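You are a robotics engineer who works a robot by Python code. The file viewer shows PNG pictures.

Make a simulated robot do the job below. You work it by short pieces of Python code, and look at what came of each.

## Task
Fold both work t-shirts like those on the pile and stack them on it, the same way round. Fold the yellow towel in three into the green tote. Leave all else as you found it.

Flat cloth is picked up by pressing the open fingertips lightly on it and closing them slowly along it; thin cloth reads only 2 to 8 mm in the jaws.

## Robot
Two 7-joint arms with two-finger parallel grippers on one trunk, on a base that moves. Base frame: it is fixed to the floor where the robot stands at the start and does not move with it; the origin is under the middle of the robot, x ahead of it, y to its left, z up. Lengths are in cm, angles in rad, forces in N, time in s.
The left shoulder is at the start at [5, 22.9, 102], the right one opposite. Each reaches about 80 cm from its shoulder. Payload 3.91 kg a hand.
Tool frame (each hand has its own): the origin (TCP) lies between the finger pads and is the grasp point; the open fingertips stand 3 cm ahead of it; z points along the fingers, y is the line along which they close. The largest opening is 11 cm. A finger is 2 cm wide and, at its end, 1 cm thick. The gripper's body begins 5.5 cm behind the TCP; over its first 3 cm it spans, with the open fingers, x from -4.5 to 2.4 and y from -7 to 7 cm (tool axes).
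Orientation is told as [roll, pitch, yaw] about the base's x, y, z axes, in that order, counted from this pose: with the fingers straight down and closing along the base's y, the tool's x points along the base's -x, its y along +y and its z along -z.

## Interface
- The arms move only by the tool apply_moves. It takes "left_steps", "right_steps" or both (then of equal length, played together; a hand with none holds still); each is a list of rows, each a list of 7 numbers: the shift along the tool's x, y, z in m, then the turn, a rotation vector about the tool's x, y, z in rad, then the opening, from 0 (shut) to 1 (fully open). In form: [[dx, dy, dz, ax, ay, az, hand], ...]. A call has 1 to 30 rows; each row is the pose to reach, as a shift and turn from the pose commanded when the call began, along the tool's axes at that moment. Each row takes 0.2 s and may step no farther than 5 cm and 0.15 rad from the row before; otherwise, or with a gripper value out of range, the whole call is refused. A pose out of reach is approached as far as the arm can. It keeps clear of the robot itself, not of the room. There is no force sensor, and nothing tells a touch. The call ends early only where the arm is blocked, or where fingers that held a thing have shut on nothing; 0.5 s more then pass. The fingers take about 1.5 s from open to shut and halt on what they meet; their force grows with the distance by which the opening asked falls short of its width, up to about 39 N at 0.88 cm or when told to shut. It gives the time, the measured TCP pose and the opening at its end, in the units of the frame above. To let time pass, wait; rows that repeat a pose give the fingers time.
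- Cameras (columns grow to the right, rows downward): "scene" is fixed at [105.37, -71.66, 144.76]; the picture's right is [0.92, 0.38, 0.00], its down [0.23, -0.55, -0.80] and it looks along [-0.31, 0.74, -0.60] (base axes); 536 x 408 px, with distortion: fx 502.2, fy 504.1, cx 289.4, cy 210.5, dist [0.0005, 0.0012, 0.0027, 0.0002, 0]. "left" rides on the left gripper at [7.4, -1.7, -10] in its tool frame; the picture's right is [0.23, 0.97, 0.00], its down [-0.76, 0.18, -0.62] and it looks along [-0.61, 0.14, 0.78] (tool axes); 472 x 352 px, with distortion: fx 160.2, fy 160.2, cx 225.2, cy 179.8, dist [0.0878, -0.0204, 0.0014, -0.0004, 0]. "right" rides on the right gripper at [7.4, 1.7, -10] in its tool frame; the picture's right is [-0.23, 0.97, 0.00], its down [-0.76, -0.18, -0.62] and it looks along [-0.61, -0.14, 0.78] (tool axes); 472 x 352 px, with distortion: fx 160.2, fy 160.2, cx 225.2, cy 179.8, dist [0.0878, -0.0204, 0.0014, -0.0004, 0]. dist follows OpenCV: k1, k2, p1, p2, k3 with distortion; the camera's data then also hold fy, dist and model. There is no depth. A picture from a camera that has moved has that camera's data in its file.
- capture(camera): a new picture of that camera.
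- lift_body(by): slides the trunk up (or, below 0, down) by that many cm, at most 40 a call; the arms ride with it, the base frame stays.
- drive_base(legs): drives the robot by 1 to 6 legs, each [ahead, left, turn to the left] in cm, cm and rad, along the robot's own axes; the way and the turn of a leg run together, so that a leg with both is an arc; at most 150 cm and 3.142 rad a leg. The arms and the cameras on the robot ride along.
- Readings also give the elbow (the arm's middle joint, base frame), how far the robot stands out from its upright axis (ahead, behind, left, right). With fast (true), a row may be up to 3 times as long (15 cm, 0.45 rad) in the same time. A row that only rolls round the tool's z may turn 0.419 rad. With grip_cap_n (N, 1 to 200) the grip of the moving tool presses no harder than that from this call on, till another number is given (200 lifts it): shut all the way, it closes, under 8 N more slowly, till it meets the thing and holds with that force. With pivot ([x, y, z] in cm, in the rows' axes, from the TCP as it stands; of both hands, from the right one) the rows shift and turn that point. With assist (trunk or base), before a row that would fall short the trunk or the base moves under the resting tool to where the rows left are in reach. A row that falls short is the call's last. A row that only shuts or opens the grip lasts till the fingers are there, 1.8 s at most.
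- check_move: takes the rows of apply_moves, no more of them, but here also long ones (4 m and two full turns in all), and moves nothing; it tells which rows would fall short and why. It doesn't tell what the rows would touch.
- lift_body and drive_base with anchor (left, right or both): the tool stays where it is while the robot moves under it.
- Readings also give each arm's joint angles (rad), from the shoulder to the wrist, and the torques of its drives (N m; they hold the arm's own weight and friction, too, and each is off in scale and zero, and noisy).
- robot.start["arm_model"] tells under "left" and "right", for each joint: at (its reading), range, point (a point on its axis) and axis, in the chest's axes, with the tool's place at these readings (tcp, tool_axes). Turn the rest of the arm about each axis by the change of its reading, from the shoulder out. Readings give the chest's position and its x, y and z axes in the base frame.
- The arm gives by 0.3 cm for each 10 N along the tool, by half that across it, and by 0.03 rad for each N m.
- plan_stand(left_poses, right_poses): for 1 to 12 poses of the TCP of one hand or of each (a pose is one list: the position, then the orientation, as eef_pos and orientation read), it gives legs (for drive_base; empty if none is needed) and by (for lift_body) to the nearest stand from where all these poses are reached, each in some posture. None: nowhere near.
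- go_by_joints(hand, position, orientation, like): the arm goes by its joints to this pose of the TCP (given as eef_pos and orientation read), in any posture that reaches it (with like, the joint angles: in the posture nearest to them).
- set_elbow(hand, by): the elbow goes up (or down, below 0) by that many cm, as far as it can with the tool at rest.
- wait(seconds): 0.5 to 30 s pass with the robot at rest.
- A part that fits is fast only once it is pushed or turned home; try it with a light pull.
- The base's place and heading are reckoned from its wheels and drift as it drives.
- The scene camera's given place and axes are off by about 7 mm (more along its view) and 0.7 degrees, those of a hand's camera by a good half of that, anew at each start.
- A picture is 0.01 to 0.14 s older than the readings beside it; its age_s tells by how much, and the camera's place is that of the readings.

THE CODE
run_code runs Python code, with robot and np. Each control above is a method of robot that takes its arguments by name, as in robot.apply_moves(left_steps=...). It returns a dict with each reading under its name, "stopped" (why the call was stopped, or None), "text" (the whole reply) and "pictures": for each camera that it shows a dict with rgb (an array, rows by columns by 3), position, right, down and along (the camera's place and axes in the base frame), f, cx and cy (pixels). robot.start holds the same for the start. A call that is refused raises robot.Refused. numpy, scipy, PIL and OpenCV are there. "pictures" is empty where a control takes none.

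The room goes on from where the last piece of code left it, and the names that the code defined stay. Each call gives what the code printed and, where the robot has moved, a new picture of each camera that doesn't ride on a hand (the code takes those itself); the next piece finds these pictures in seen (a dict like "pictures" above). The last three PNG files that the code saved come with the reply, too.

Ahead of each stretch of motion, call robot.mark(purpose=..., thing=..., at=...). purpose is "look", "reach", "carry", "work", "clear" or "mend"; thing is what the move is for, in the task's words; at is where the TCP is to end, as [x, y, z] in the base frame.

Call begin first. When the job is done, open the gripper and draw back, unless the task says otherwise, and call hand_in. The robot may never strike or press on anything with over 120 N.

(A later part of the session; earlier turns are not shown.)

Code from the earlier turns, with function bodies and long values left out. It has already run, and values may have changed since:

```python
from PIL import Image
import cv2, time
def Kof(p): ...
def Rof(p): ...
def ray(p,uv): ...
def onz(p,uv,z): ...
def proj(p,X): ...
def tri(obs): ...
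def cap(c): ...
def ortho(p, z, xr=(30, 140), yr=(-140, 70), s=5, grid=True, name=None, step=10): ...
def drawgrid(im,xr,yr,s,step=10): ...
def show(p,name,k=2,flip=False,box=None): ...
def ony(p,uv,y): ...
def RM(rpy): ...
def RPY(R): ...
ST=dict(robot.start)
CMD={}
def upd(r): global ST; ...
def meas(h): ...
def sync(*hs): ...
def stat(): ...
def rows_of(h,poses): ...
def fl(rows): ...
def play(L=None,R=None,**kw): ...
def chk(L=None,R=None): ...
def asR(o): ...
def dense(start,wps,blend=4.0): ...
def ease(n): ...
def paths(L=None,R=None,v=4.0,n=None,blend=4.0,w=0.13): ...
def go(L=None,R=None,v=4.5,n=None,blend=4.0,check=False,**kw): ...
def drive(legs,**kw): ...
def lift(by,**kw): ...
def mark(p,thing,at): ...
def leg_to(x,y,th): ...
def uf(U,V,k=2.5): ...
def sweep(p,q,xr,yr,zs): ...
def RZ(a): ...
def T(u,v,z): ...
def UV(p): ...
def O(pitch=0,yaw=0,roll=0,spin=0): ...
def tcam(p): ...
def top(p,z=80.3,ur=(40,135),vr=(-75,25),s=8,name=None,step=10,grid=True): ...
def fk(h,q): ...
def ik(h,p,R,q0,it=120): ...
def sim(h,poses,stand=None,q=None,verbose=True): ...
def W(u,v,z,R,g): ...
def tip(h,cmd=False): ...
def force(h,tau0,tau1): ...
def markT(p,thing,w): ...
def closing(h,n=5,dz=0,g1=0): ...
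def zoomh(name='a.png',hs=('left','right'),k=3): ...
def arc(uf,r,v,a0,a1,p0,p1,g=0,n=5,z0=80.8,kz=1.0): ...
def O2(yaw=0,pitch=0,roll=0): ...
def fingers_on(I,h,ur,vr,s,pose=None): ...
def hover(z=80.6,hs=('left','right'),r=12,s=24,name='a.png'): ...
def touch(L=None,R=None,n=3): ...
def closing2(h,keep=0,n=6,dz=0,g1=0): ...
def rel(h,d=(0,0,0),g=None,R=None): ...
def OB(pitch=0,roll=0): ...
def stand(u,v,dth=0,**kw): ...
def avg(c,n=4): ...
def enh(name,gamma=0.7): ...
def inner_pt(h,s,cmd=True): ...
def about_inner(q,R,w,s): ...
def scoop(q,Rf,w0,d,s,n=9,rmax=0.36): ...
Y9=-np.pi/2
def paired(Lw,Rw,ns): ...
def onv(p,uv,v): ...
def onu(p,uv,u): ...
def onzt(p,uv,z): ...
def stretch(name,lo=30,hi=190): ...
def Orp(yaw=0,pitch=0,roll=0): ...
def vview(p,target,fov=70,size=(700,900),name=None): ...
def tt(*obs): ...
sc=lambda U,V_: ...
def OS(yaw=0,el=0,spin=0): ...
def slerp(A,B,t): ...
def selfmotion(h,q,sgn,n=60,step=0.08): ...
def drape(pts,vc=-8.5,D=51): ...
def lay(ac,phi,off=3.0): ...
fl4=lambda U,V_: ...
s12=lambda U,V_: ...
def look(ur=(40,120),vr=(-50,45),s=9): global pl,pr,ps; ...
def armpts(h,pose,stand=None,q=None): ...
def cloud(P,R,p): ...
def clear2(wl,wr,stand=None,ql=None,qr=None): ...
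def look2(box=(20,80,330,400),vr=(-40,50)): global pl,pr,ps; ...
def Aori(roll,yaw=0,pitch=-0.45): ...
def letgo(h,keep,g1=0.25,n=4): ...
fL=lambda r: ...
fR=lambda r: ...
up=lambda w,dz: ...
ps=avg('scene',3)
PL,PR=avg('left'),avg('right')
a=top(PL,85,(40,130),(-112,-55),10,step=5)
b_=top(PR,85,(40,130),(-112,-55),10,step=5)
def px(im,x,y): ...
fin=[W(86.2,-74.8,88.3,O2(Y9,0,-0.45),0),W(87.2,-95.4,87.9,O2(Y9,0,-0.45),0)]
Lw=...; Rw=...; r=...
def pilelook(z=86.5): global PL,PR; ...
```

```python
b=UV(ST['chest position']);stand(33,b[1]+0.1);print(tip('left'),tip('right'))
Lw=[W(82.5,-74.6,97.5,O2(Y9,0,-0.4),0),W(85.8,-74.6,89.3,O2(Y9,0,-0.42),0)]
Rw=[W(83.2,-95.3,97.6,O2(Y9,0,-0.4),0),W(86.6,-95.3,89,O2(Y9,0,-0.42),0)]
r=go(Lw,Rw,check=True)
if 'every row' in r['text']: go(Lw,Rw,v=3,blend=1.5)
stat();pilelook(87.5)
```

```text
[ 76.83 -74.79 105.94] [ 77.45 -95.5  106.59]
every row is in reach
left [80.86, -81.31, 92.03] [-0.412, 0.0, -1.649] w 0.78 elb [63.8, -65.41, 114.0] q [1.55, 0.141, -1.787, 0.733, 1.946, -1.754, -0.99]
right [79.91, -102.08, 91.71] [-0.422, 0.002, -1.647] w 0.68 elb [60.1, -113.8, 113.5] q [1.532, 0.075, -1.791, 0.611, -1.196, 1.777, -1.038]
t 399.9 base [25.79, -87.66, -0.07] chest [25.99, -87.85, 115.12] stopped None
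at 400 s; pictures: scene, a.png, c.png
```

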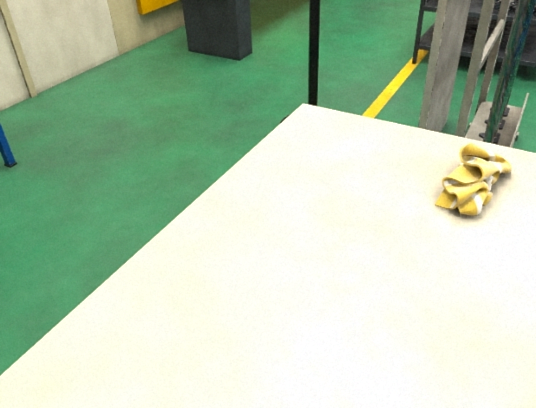

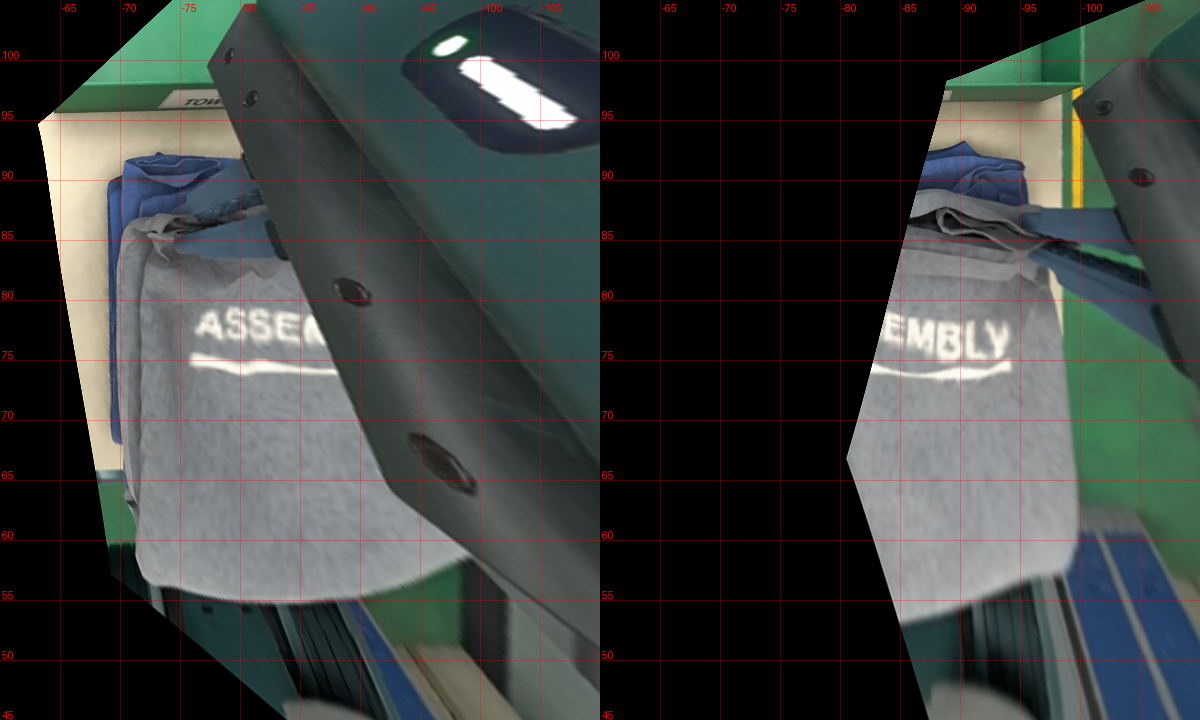

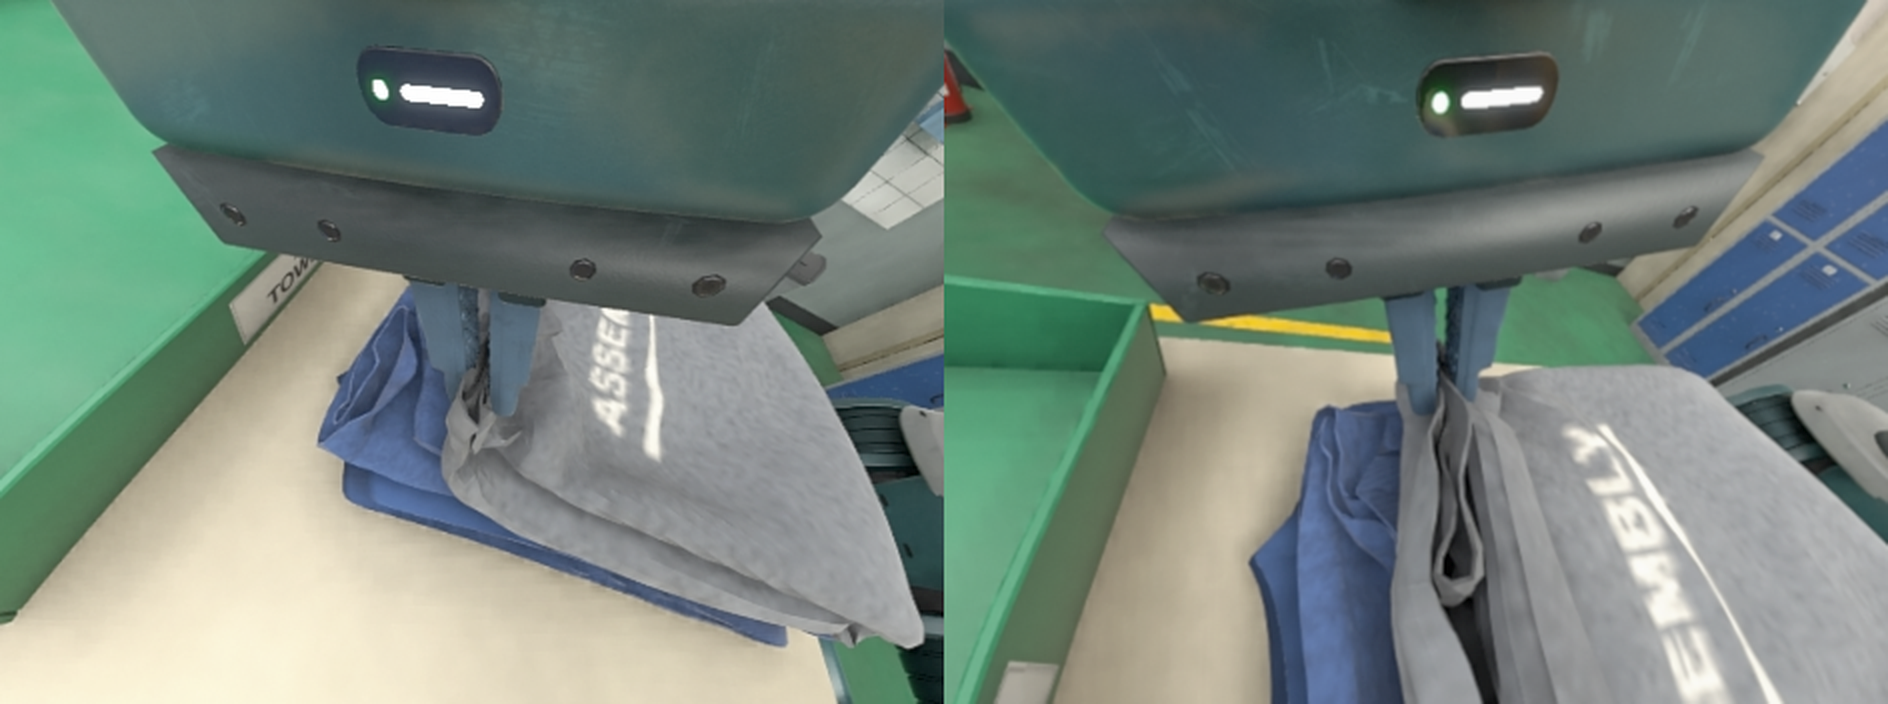

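```python
stat();print(tip('left'),tip('right'),tip('left',True),tip('right',True))
f9=lambda r:O2(Y9,0,r)
def outer(u,v,z,r,w): return about_inner(T(u,v,z),f9(r),w,-1)
Lw=[W(86.2,-74.6,87.9,f9(-0.42),0),outer(85.9,-74.6,88.1,-0.4,2.6),outer(88.5,-74.6,87.7,-0.28,2.6),outer(92,-74.6,87.7,-0.12,2.6),outer(93,-74.6,92,0,3)]
Rw=[W(87,-95.3,87.5,f9(-0.42),0),outer(86.7,-95.3,87.7,-0.36,2.6),outer(89.2,-95.3,87.3,-0.22,2.6),outer(92.6,-95.3,87.3,-0.06,2.6),outer(93.5,-95.3,92,0.05,3)]
PP=paired(Lw,Rw,[2,4,2,3,3]);r=chk(**PP)
```

```text
left [80.86, -81.31, 92.03] [-0.412, 0.0, -1.649] w 0.78 elb [63.8, -65.41, 114.0] q [1.55, 0.141, -1.787, 0.733, 1.946, -1.754, -0.99]
right [79.91, -102.08, 91.71] [-0.422, 0.002, -1.647] w 0.68 elb [60.1, -113.8, 113.5] q [1.532, 0.075, -1.791, 0.611, -1.196, 1.777, -1.038]
t 399.9 base [25.79, -87.66, -0.07] chest [25.99, -87.85, 115.12] stopped None
[ 85.9  -74.59  89.28] [ 86.58 -95.37  88.97] [ 85.8 -74.6  89.3] [ 86.6 -95.3  89. ]
every row is in reach
at 401 s; pictures: scene
```

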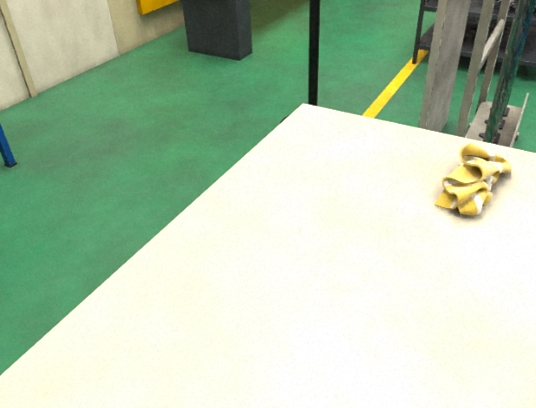

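```python
print(UV(PL['position']),UV(PR['position']))
for z in (80.3,81): print('pile corner',onzt(PL,px(0,785,642),z))
for z in (84,85,86,87): print('lower fold corner',onzt(PL,px(0,852,642),z))
for z in (86,87,88,89): print('upper fold corner',onzt(PL,px(0,920,642),z),'right',onzt(PR,px(1,1700,377),z))
for z in (86,87,88): print('underline ends',onzt(PL,px(0,655,458),z),onzt(PR,px(1,1605,428),z))
```

```text
[ 89.5 -67.2 101.9] [ 93.4 -88.  100.1]
pile corner [ 57.6 -70.7  80.3]
pile corner [ 58.7 -70.5  81. ]
lower fold corner [ 57.  -71.4  84. ]
lower fold corner [ 58.8 -71.1  85. ]
lower fold corner [ 60.6 -70.9  86. ]
lower fold corner [ 62.4 -70.7  87. ]
upper fold corner [ 53.9 -72.3  86. ] right [  53.5 -100.1   86. ]
upper fold corner [ 56.1 -72.   87. ] right [ 56.3 -99.2  87. ]
upper fold corner [ 58.3 -71.6  88. ] right [ 59.2 -98.3  88. ]
upper fold corner [ 60.6 -71.3  89. ] right [ 62.  -97.5  89. ]
underline ends [ 73.3 -76.7  86. ] [ 72.2 -94.7  86. ]
underline ends [ 74.3 -76.1  87. ] [ 73.7 -94.2  87. ]
underline ends [ 75.4 -75.5  88. ] [ 75.2 -93.7  88. ]
at 401 s; pictures: none, as the robot has not moved
```

```python
markT('clear','grey t-shirt on the pile',Lw[-1])
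play(**PP);stat()
Lw=[W(88,-69,103,O2(Y9,-0.1,0),0.4)];Rw=[W(88,-88,103,O2(Y9,-0.1,0),0.4)]
r=go(Lw,Rw,check=True)
pilelook(87)
```

```text
left [88.24, -81.9, 94.96] [0.0, 0.0, -1.651] w 2.89 elb [63.71, -64.8, 116.99] q [1.655, 0.161, -1.838, 0.782, 1.81, -1.454, -0.977]
right [87.02, -102.65, 95.05] [0.051, -0.003, -1.653] w 2.93 elb [59.7, -116.62, 117.01] q [1.653, 0.166, -1.817, 0.822, -1.386, 1.419, -0.929]
t 404.5 base [25.79, -87.66, -0.07] chest [25.98, -87.88, 114.96] stopped None
every row is in reach
at 405 s; pictures: scene, a.png, c.png
```

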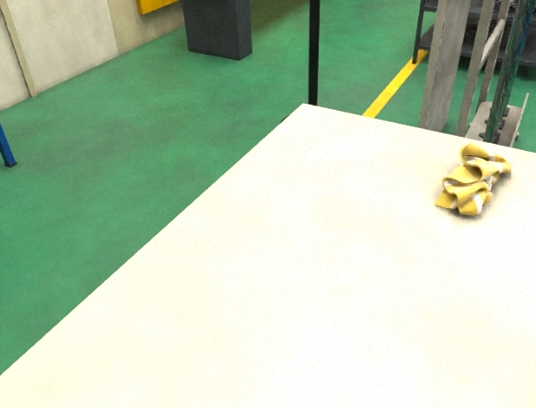

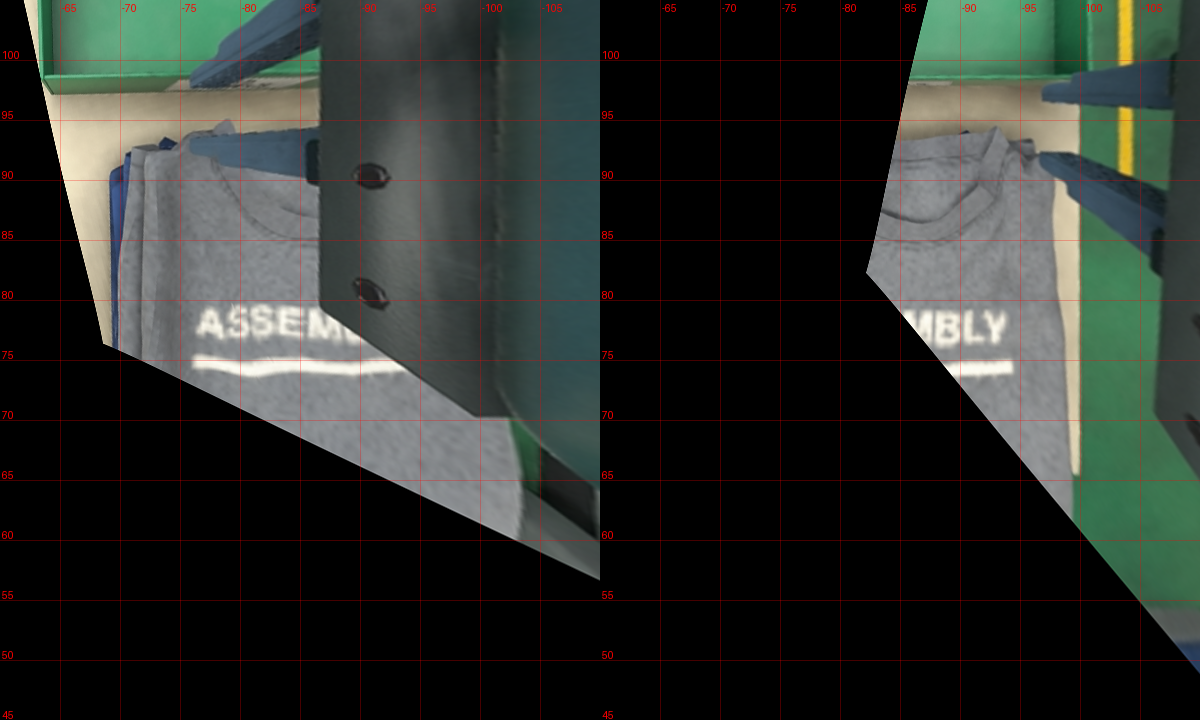

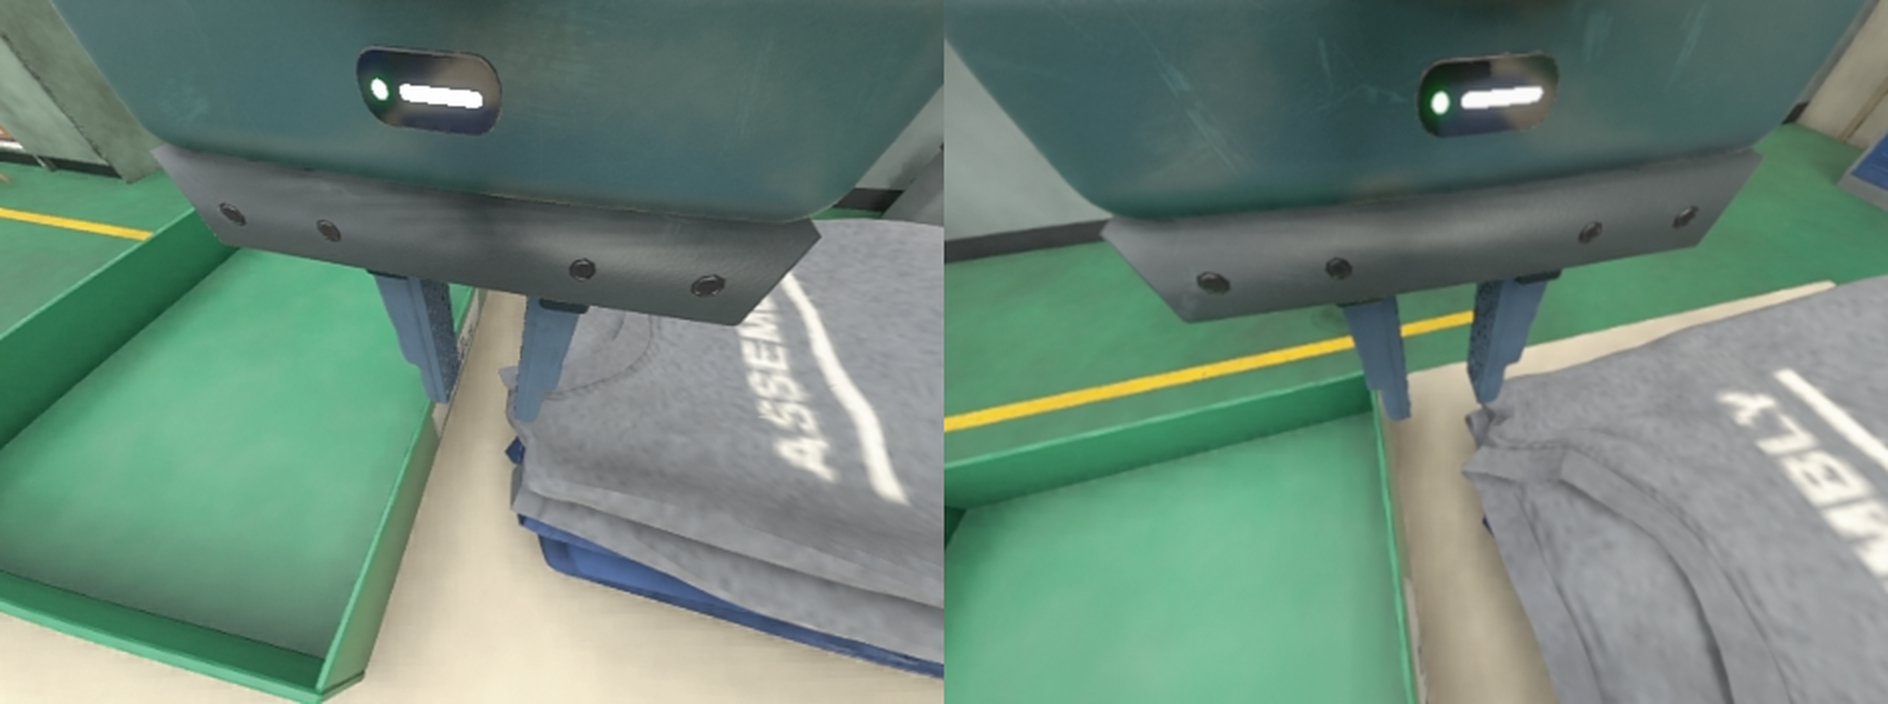

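```python
PL1,PR1=PL,PR
Lw=[W(88,-72,100,O2(Y9,0,0),0.4),W(74,-58,108,O2(Y9,-0.15,0.1),0.5)];Rw=[W(88,-93,100,O2(Y9,0,0),0.4),W(74,-100,108,O2(-0.3,-0.1,0),0.5)]
r=go(Lw,Rw,check=True)
markT('clear','grey t-shirt on the pile',Lw[-1])
if 'every row' in r['text']: go(Lw,Rw)
stat()
PL,PR=avg('left'),avg('right')
a=top(PL,87,(45,135),(-110,-55),11,step=5);b_=top(PR,87,(45,135),(-110,-55),11,step=5)
Image.fromarray(np.hstack([a,b_])).save('a.png')
Image.fromarray(np.hstack([PL['rgb'][::-1,::-1],PR['rgb'][::-1,::-1]])).resize((1888,704),Image.LANCZOS).save('c.png')
ps=avg('scene',6);show(ps,'b.png',9,box=(420,130,530,230))
```

```text
every row is in reach
left [68.86, -63.26, 110.92] [0.1, -0.143, -1.665] w 5.59 elb [47.6, -39.0, 121.9] q [2.08, 1.148, -1.695, 1.939, 1.92, -1.639, -0.759]
right [65.49, -105.49, 110.94] [-0.002, -0.102, -0.379] w 5.45 elb [50.22, -131.29, 125.79] q [2.021, 0.705, -1.618, 1.929, -1.265, 1.677, -1.613]
t 408.7 base [25.79, -87.66, -0.07] chest [25.98, -87.84, 115.0] stopped None
at 409 s; pictures: scene, a.png, c.png, b.png
```

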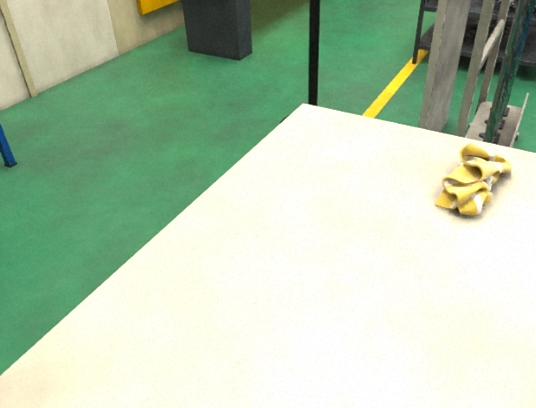

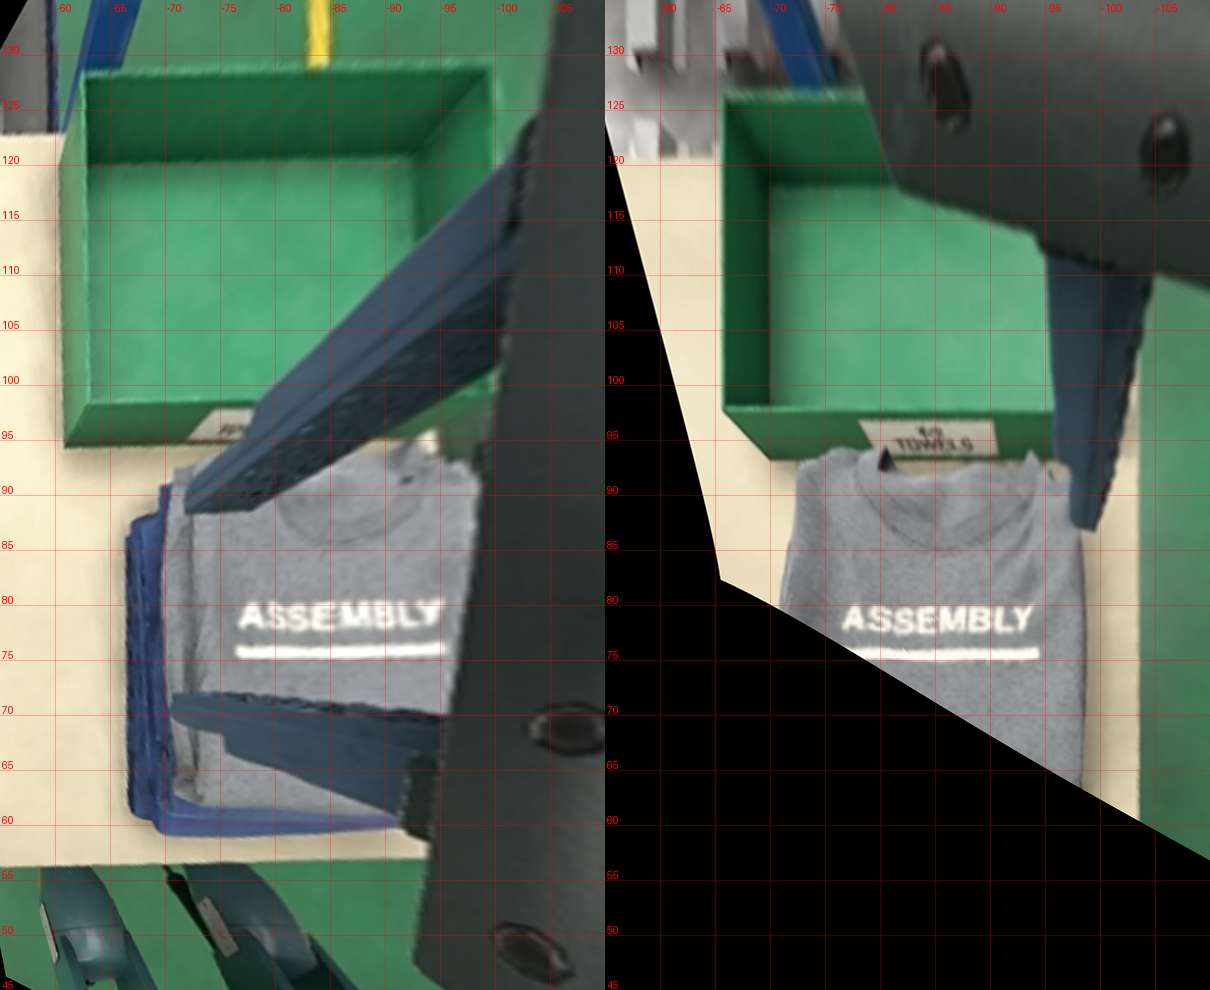

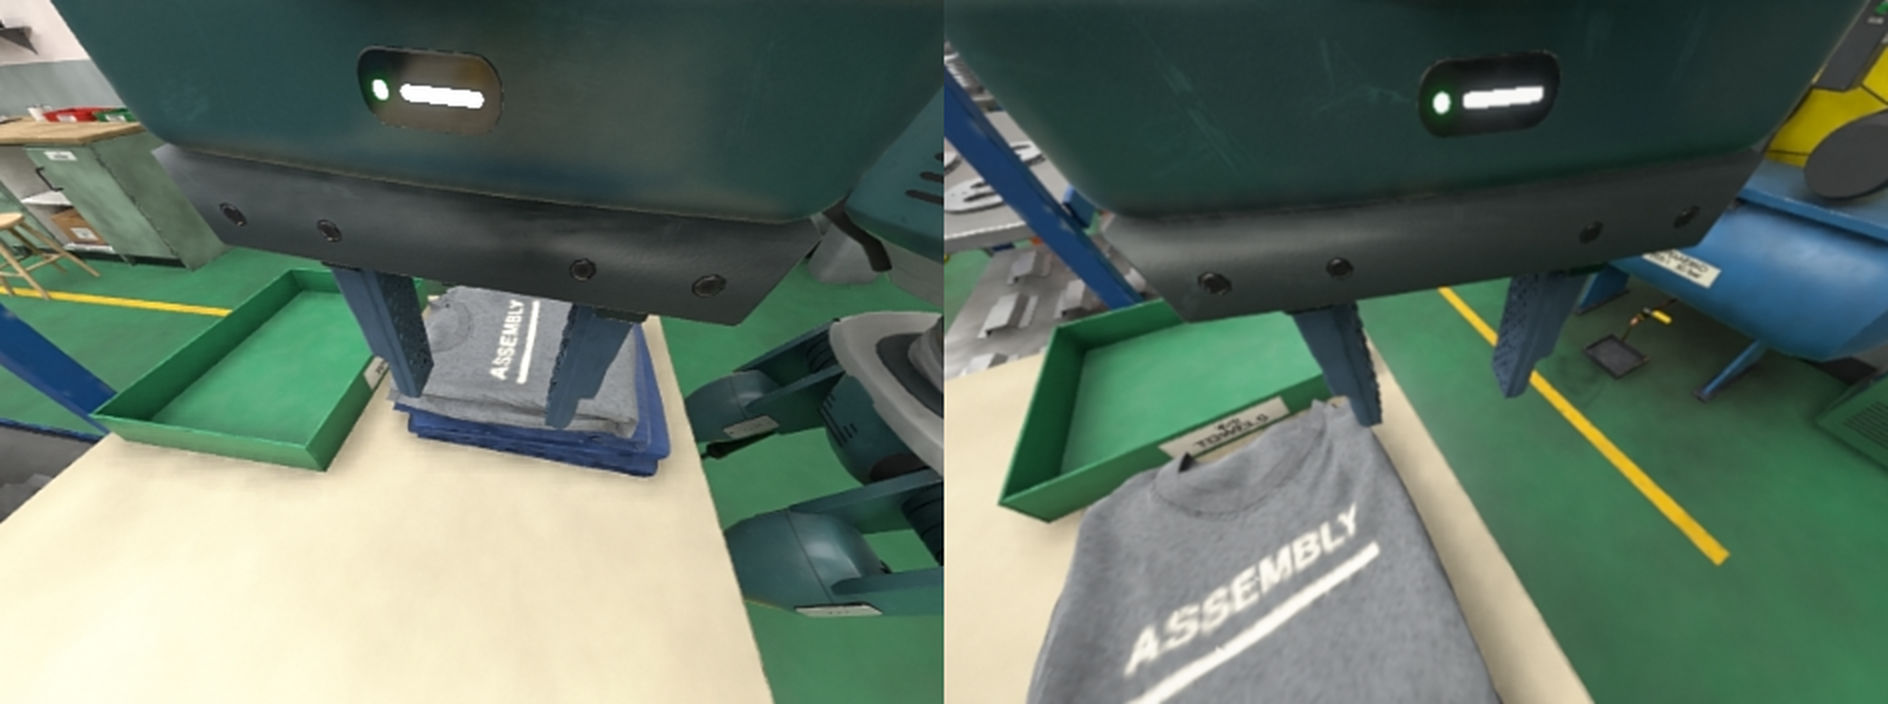

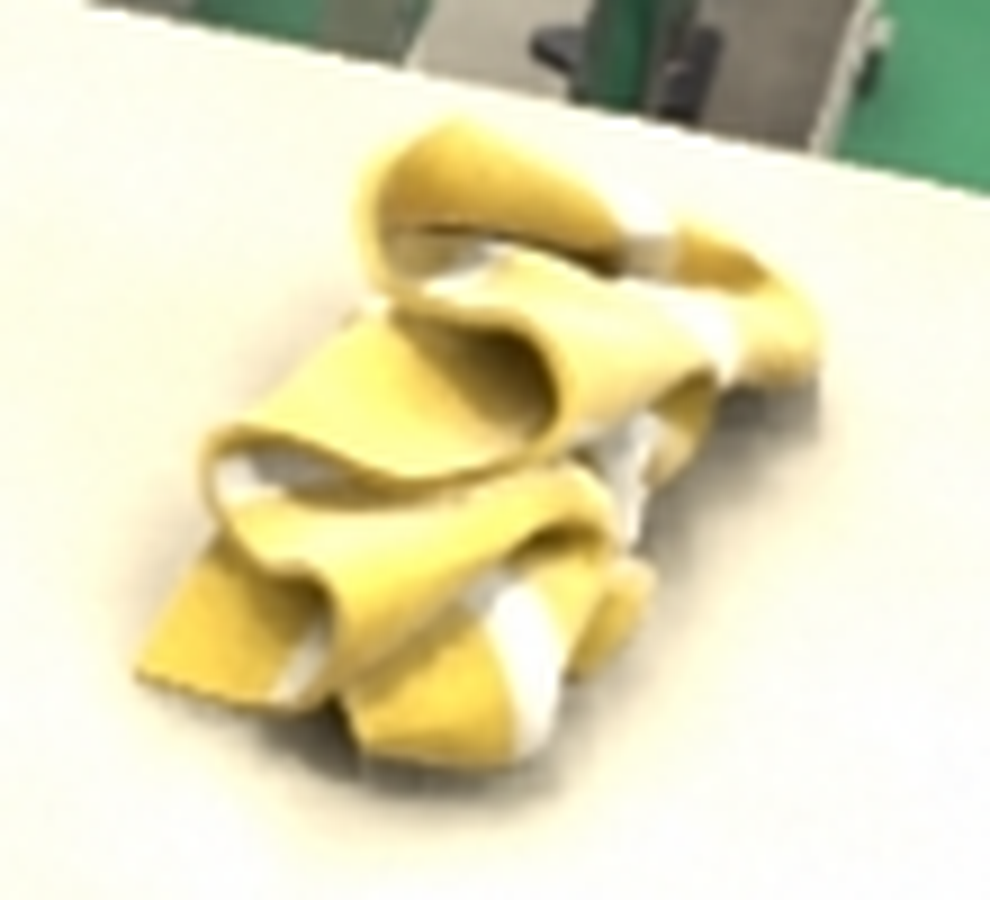

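```python
print('near-left top',tt((PL,px(0,306,447)),(PR,px(1,1000,503))))
print('far-left top',tt((PL,px(0,90,415)),(PR,px(1,1058,325))))
print('near-left bottom',tt((PL,px(0,325,470)),(PR,px(1,1049,521))))
for z in (85.5,86,86.5): print(z,'far-right top',onzt(PL,px(0,290,270),z),'near-right top',onzt(PR1,px(1,1371,373),z),'near-left',onzt(PL1,px(0,316,698),z))
print('underline ends',tt((PL,px(0,521,382)),(PL1,px(0,895,498))))
print('grey fold corner',[onzt(PL,px(0,634,436),z) for z in(85,86)],'pile base corners',onzt(PL,px(0,654,475),80.3),onzt(PL,px(0,410,433),80.6))
top(ps,82,(90,120),(20,65),24,'a.png',step=5);
```

```text
near-left top (array([ 99.83, -63.84,  84.85]), [0.11, 0.11])
far-left top (array([132.01, -63.34,  84.33]), [0.36, 0.36])
near-left bottom (array([ 99.86, -63.82,  79.07]), [0.11, 0.11])
85.5 far-right top [ 131.  -101.3   85.5] near-right top [  98.8 -101.6   85.5] near-left [ 99.  -63.2  85.5]
86 far-right top [ 130.1 -100.5   86. ] near-right top [  98.7 -101.3   86. ] near-left [ 98.9 -63.3  86. ]
86.5 far-right top [129.2 -99.7  86.5] near-right top [  98.7 -100.9   86.5] near-left [ 98.7 -63.4  86.5]
underline ends (array([ 75.53, -75.77,  87.79]), [0.05, 0.05])
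grey fold corner [array([ 61.8, -72.4,  85. ]), array([ 62.1, -71.7,  86. ])] pile base corners [ 58.9 -70.7  80.3] [ 90.3 -70.1  80.6]
at 409 s; pictures: a.png
```

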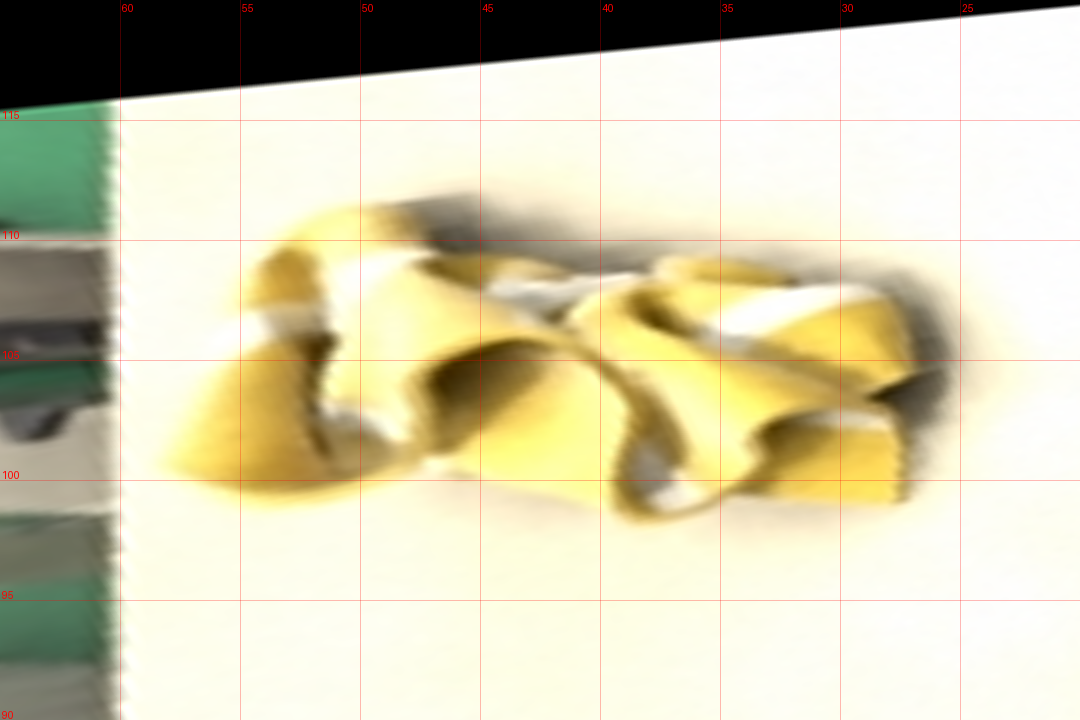

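```python
Lw=[W(93,50,99,O2(0,-0.55,0),0.55)];Rw=[W(93,27,97,O2(0,-0.55,0),0.55)]
markT('reach','yellow towel',Rw[-1])
stand(31,36);stat()
r=go(Lw,Rw,check=True)
if 'every row' in r['text']: go(Lw,Rw)
stat()
PL,PR=avg('left',6),avg('right',6)
def tlook(box=(110,60,370,230),k=3.6):
    out=[np.array(Image.fromarray(p['rgb']).crop(box).resize((int((box[2]-box[0])*k),int((box[3]-box[1])*k)),Image.LANCZOS).rotate(180)) for p in(PL,PR)]
    Image.fromarray(np.hstack(out)).save('c.png')
tlook()
a=top(PL,82,(88,122),(18,66),18,step=5);b_=top(PR,82,(88,122),(18,66),18,step=5)
Image.fromarray(np.hstack([a,b_])).save('a.png')
```

```text
left [76.72, 57.38, 110.9] [0.099, -0.145, -1.646] w 5.59 elb [55.0, 81.22, 121.89] q [2.079, 1.148, -1.695, 1.939, 1.92, -1.639, -0.759]
right [74.17, 15.1, 110.94] [-0.002, -0.101, -0.361] w 5.45 elb [59.32, -10.99, 125.78] q [2.021, 0.703, -1.618, 1.925, -1.264, 1.677, -1.613]
t 419.2 base [34.31, 31.88, -0.056] chest [34.3, 32.02, 115.02] stopped None
every row is in reach
left [95.12, 42.55, 101.62] [-0.002, -0.552, -0.078] w 5.89 elb [68.0, 67.7, 121.4] q [1.827, 0.559, -1.847, 1.567, 1.304, -1.138, 1.084]
right [93.28, 19.54, 99.58] [0.003, -0.55, -0.084] w 6.06 elb [65.92, -3.8, 120.01] q [1.759, 0.422, -1.812, 1.524, -1.909, 1.194, -1.908]
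t 423.1 base [34.31, 31.87, -0.056] chest [34.29, 31.95, 114.98] stopped None
at 423 s; pictures: scene, c.png, a.png
```

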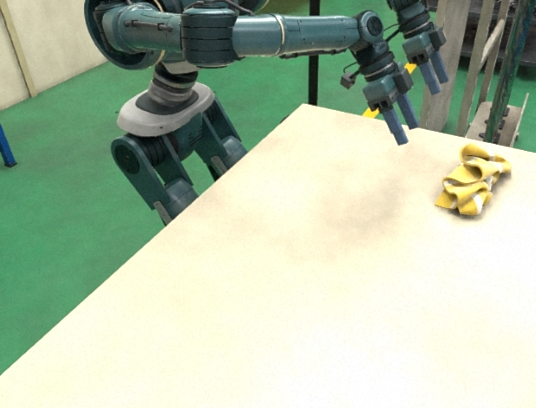

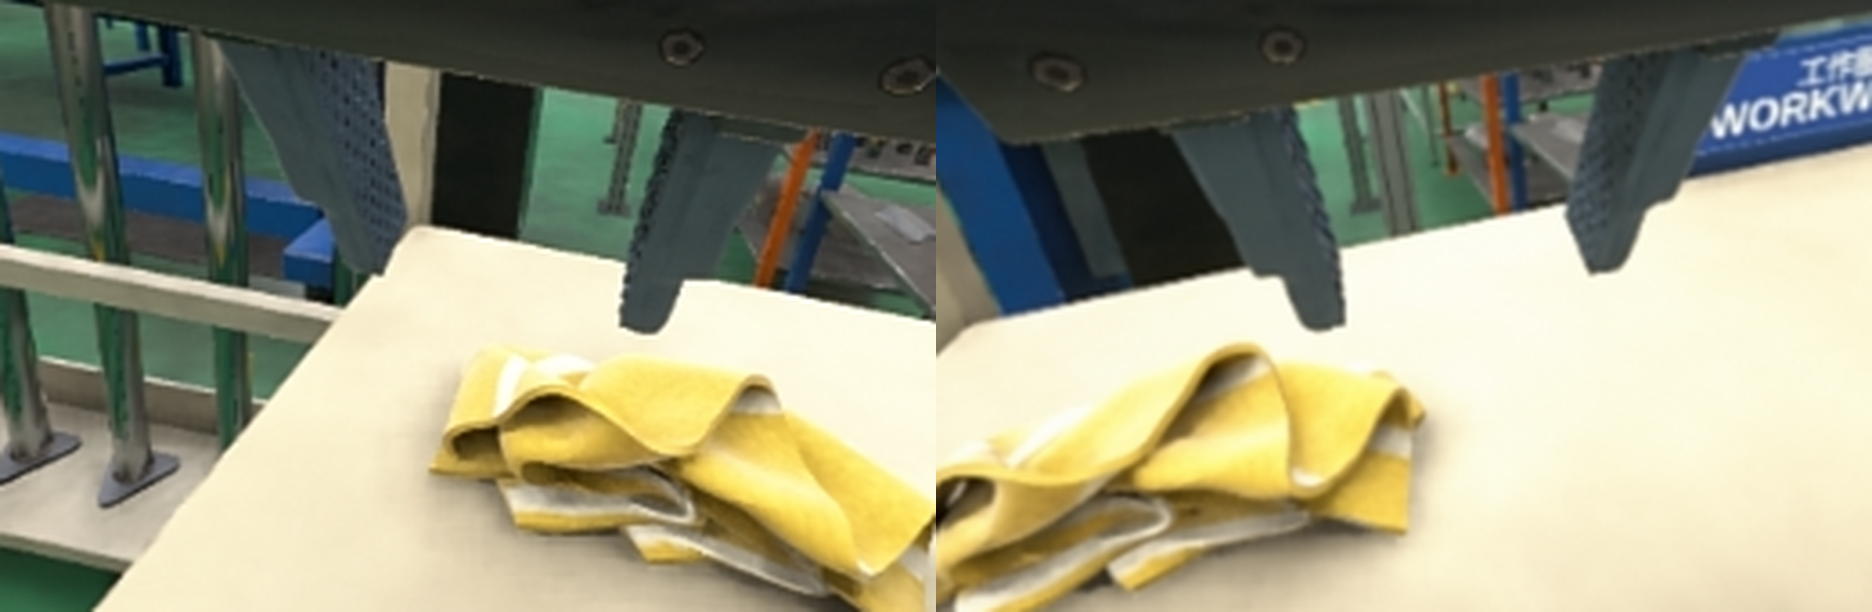

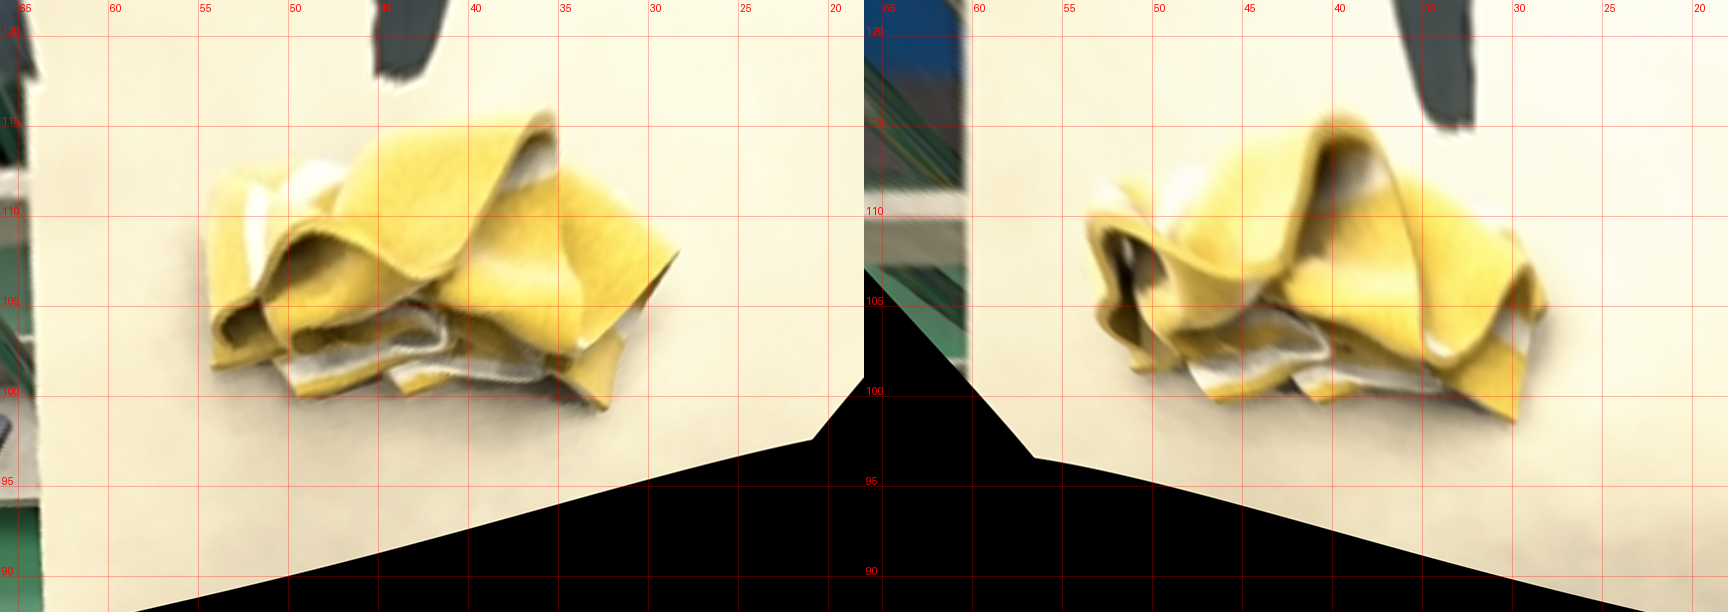

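```python
PL,PR=avg('left',10),avg('right',10);ps=avg('scene',10)
def sharp(name,a=0.8,s=4):
    im=np.array(Image.open(name)).astype(float);im=im+a*(im-cv2.GaussianBlur(im,(0,0),s));Image.fromarray(np.clip(im,0,255).astype(np.uint8)).save(name)
VL=vview(PL,(104,42,83),fov=34,size=(1400,760),name='a.png');sharp('a.png',s=7)
VR=vview(PR,(104,42,83),fov=34,size=(1400,760),name='b.png');sharp('b.png',s=7)
VS=vview(ps,(104,42,83),fov=10,size=(1100,1000),name='c.png');sharp('c.png',s=10)
```

```text
at 423 s; pictures: a.png, b.png, c.png
```

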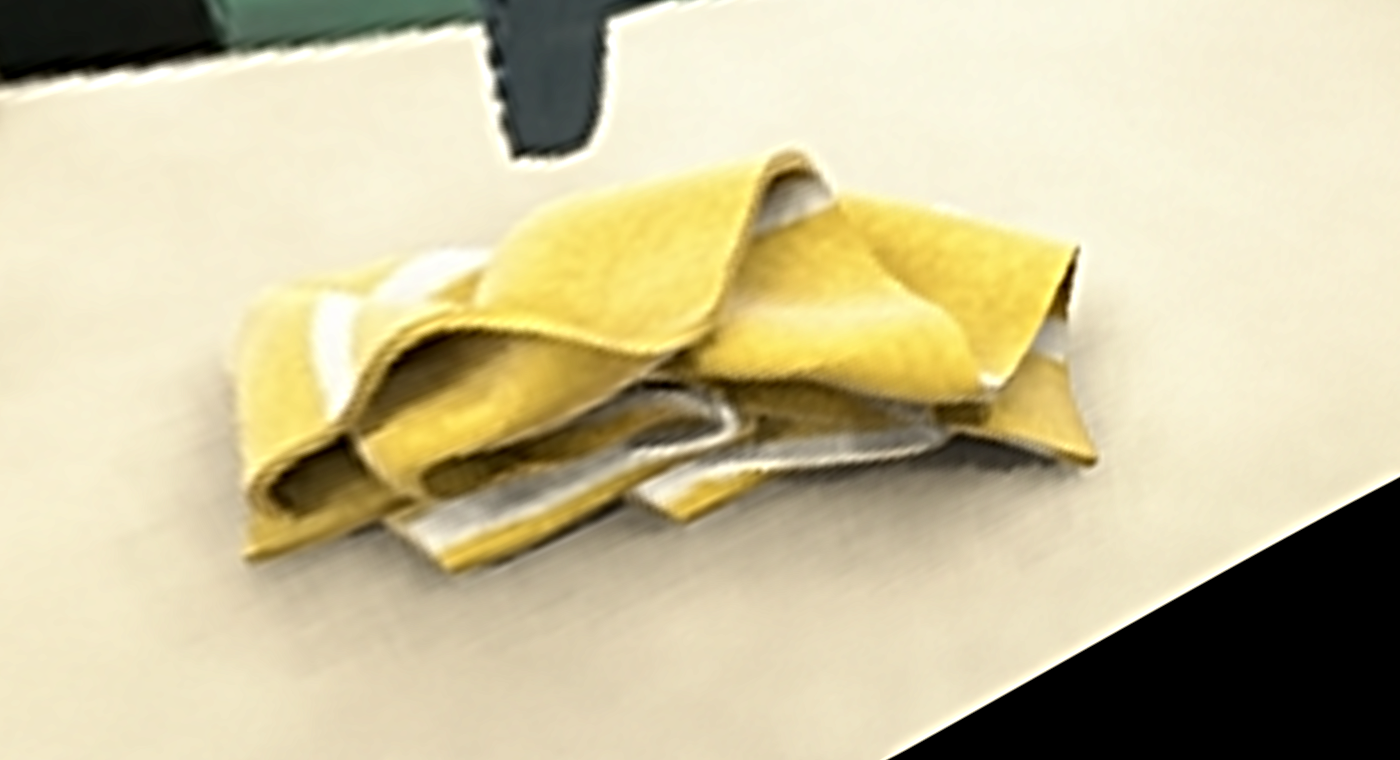

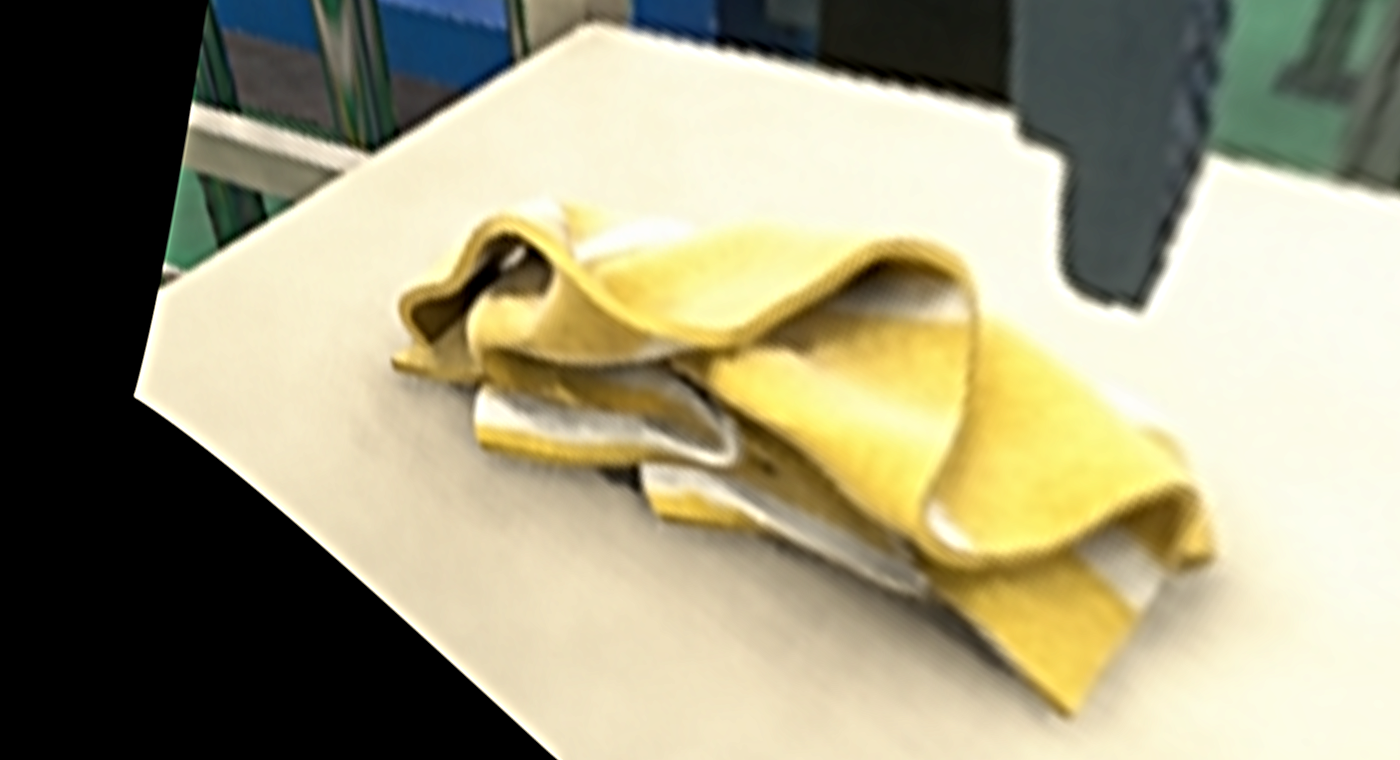

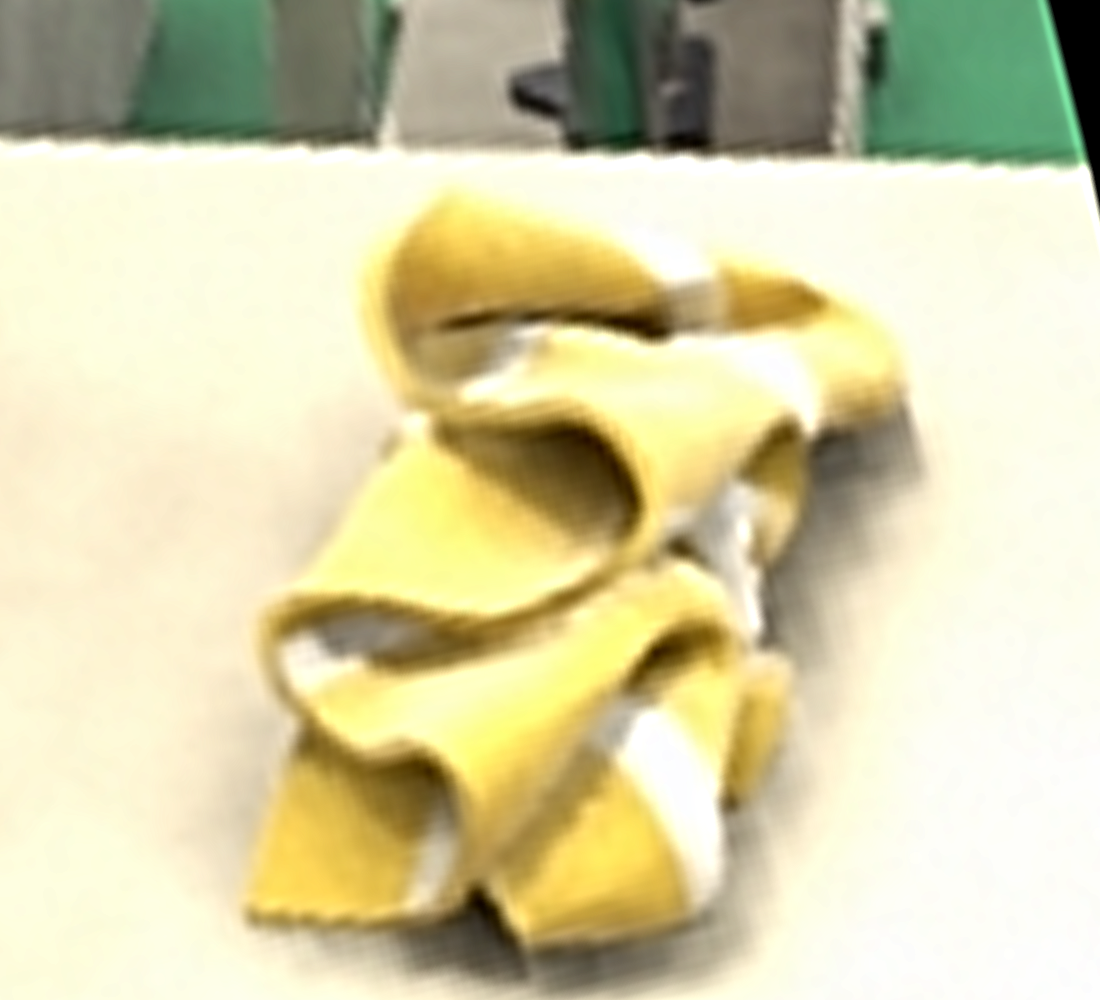

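```python
print('C2',tt((VL,(1097,462)),(VR,(1072,716))),tt((VR,(1072,716)),(VS,(246,918))))
print('C2 side at stripe',tt((VL,(1066,358)),(VR,(1140,610))),tt((VR,(1140,610)),(VS,(412,912))))
print('C3',tt((VL,(246,560)),(VR,(392,368))))
print('left loop',tt((VL,(248,490)),(VR,(400,305))))
print('pleat1',tt((VL,(450,573)),(VR,(478,445))),'pleat2',tt((VL,(685,522)),(VR,(660,520))))
print('arch top',tt((VL,(790,150)),(VR,(920,242))),'left arch',tt((VL,(450,312)),(VR,(505,215))))
print('right arch',tt((VL,(1078,248)),(VR,(1195,490))))
print('C3 front edge',onzt(VL,(380,520),81),onzt(VR,(470,385),81),'C2 front edge',onzt(VL,(950,430),81.5),onzt(VR,(935,590),81.5))
print(UV(PL['position']),UV(PR['position']))
```

```text
C2 (array([101.88,  29.97,  78.37]), [0.19, 0.19]) (array([99.08, 29.64, 80.84]), [0.42, 0.42])
C2 side at stripe (array([105.63,  29.28,  79.14]), [0.26, 0.26]) (array([102.37,  29.05,  81.53]), [0.38, 0.38])
C3 (array([105.53,  55.36,  77.54]), [0.01, 0.01])
left loop (array([105.69,  54.64,  80.32]), [0.05, 0.05])
pleat1 (array([103.01,  49.6 ,  78.2 ]), [0.0, 0.0]) pleat2 (array([102.92,  42.72,  78.29]), [0.11, 0.11])
arch top (array([109.43,  37.82,  86.07]), [0.22, 0.22]) left arch (array([104.13,  48.32,  86.55]), [0.09, 0.09])
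right arch (array([107.02,  28.93,  82.52]), [0.24, 0.24])
C3 front edge [103.   51.1  81. ] [102.7  49.3  81. ] C2 front edge [101.8  35.3  81.5] [101.1  33.8  81.5]
[ 79.9  48.3 106.3] [ 79.9  28.7 104.3]
at 423 s; pictures: none, as the robot has not moved
```

```python
Rw=[W(96.5,28.5,85,O2(Y9+0.45,0,0.45),0.42)]
Lw=[W(88,52,99,O2(-0.3,-0.5,0),0.55)]
r=go(None,Rw,check=True);clear2(CMD['left'],Rw[0]);sim('right',[W(101.5,31,81,O2(Y9+0.45,0,0.3),0)])
markT('reach','yellow towel: corner',Rw[-1])
if 'every row' in r['text']: go(None,Rw)
stat()
PR=avg('right',6);PL=avg('left',6);ps=avg('scene',6)
P=hover(81,hs=('right',),r=12,s=32)
VR=vview(PR,(101,31,81.5),fov=45,size=(1100,760),name='b.png');sharp('b.png',s=6)
VL=vview(PL,(101,31,81.5),fov=24,size=(1100,760),name='c.png');sharp('c.png',s=7)
```

```text
every row is in reach
err 0.0 0.0 clear 10.7 Lq [ 1.83  0.56 -1.85  1.57  1.31 -1.14  1.08] Lelb [ 62.4  72.9 121.4] Rq [ 1.43  0.35 -1.67  1.16 -1.84  0.97 -1.1 ] Relb [ 66.8   3.7 110.6]
r [100.7  30.6  83.9] err 0.8 [ 1.35 -0.18 -1.57  0.13 -1.6   1.05 -1.69] elb [ 66.4  20.  108.4]
left [95.15, 42.56, 101.64] [-0.002, -0.552, -0.078] w 5.89 elb [68.0, 67.7, 121.4] q [1.826, 0.559, -1.847, 1.566, 1.306, -1.138, 1.082]
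right [97.24, 20.2, 87.71] [0.452, 0.005, -1.201] w 4.77 elb [66.79, -1.79, 110.38] q [1.422, 0.354, -1.66, 1.161, -1.843, 0.972, -1.1]
t 425.9 base [34.3, 31.87, -0.056] chest [34.3, 31.95, 114.98] stopped None
at 426 s; pictures: scene, a.png, b.png, c.png
```

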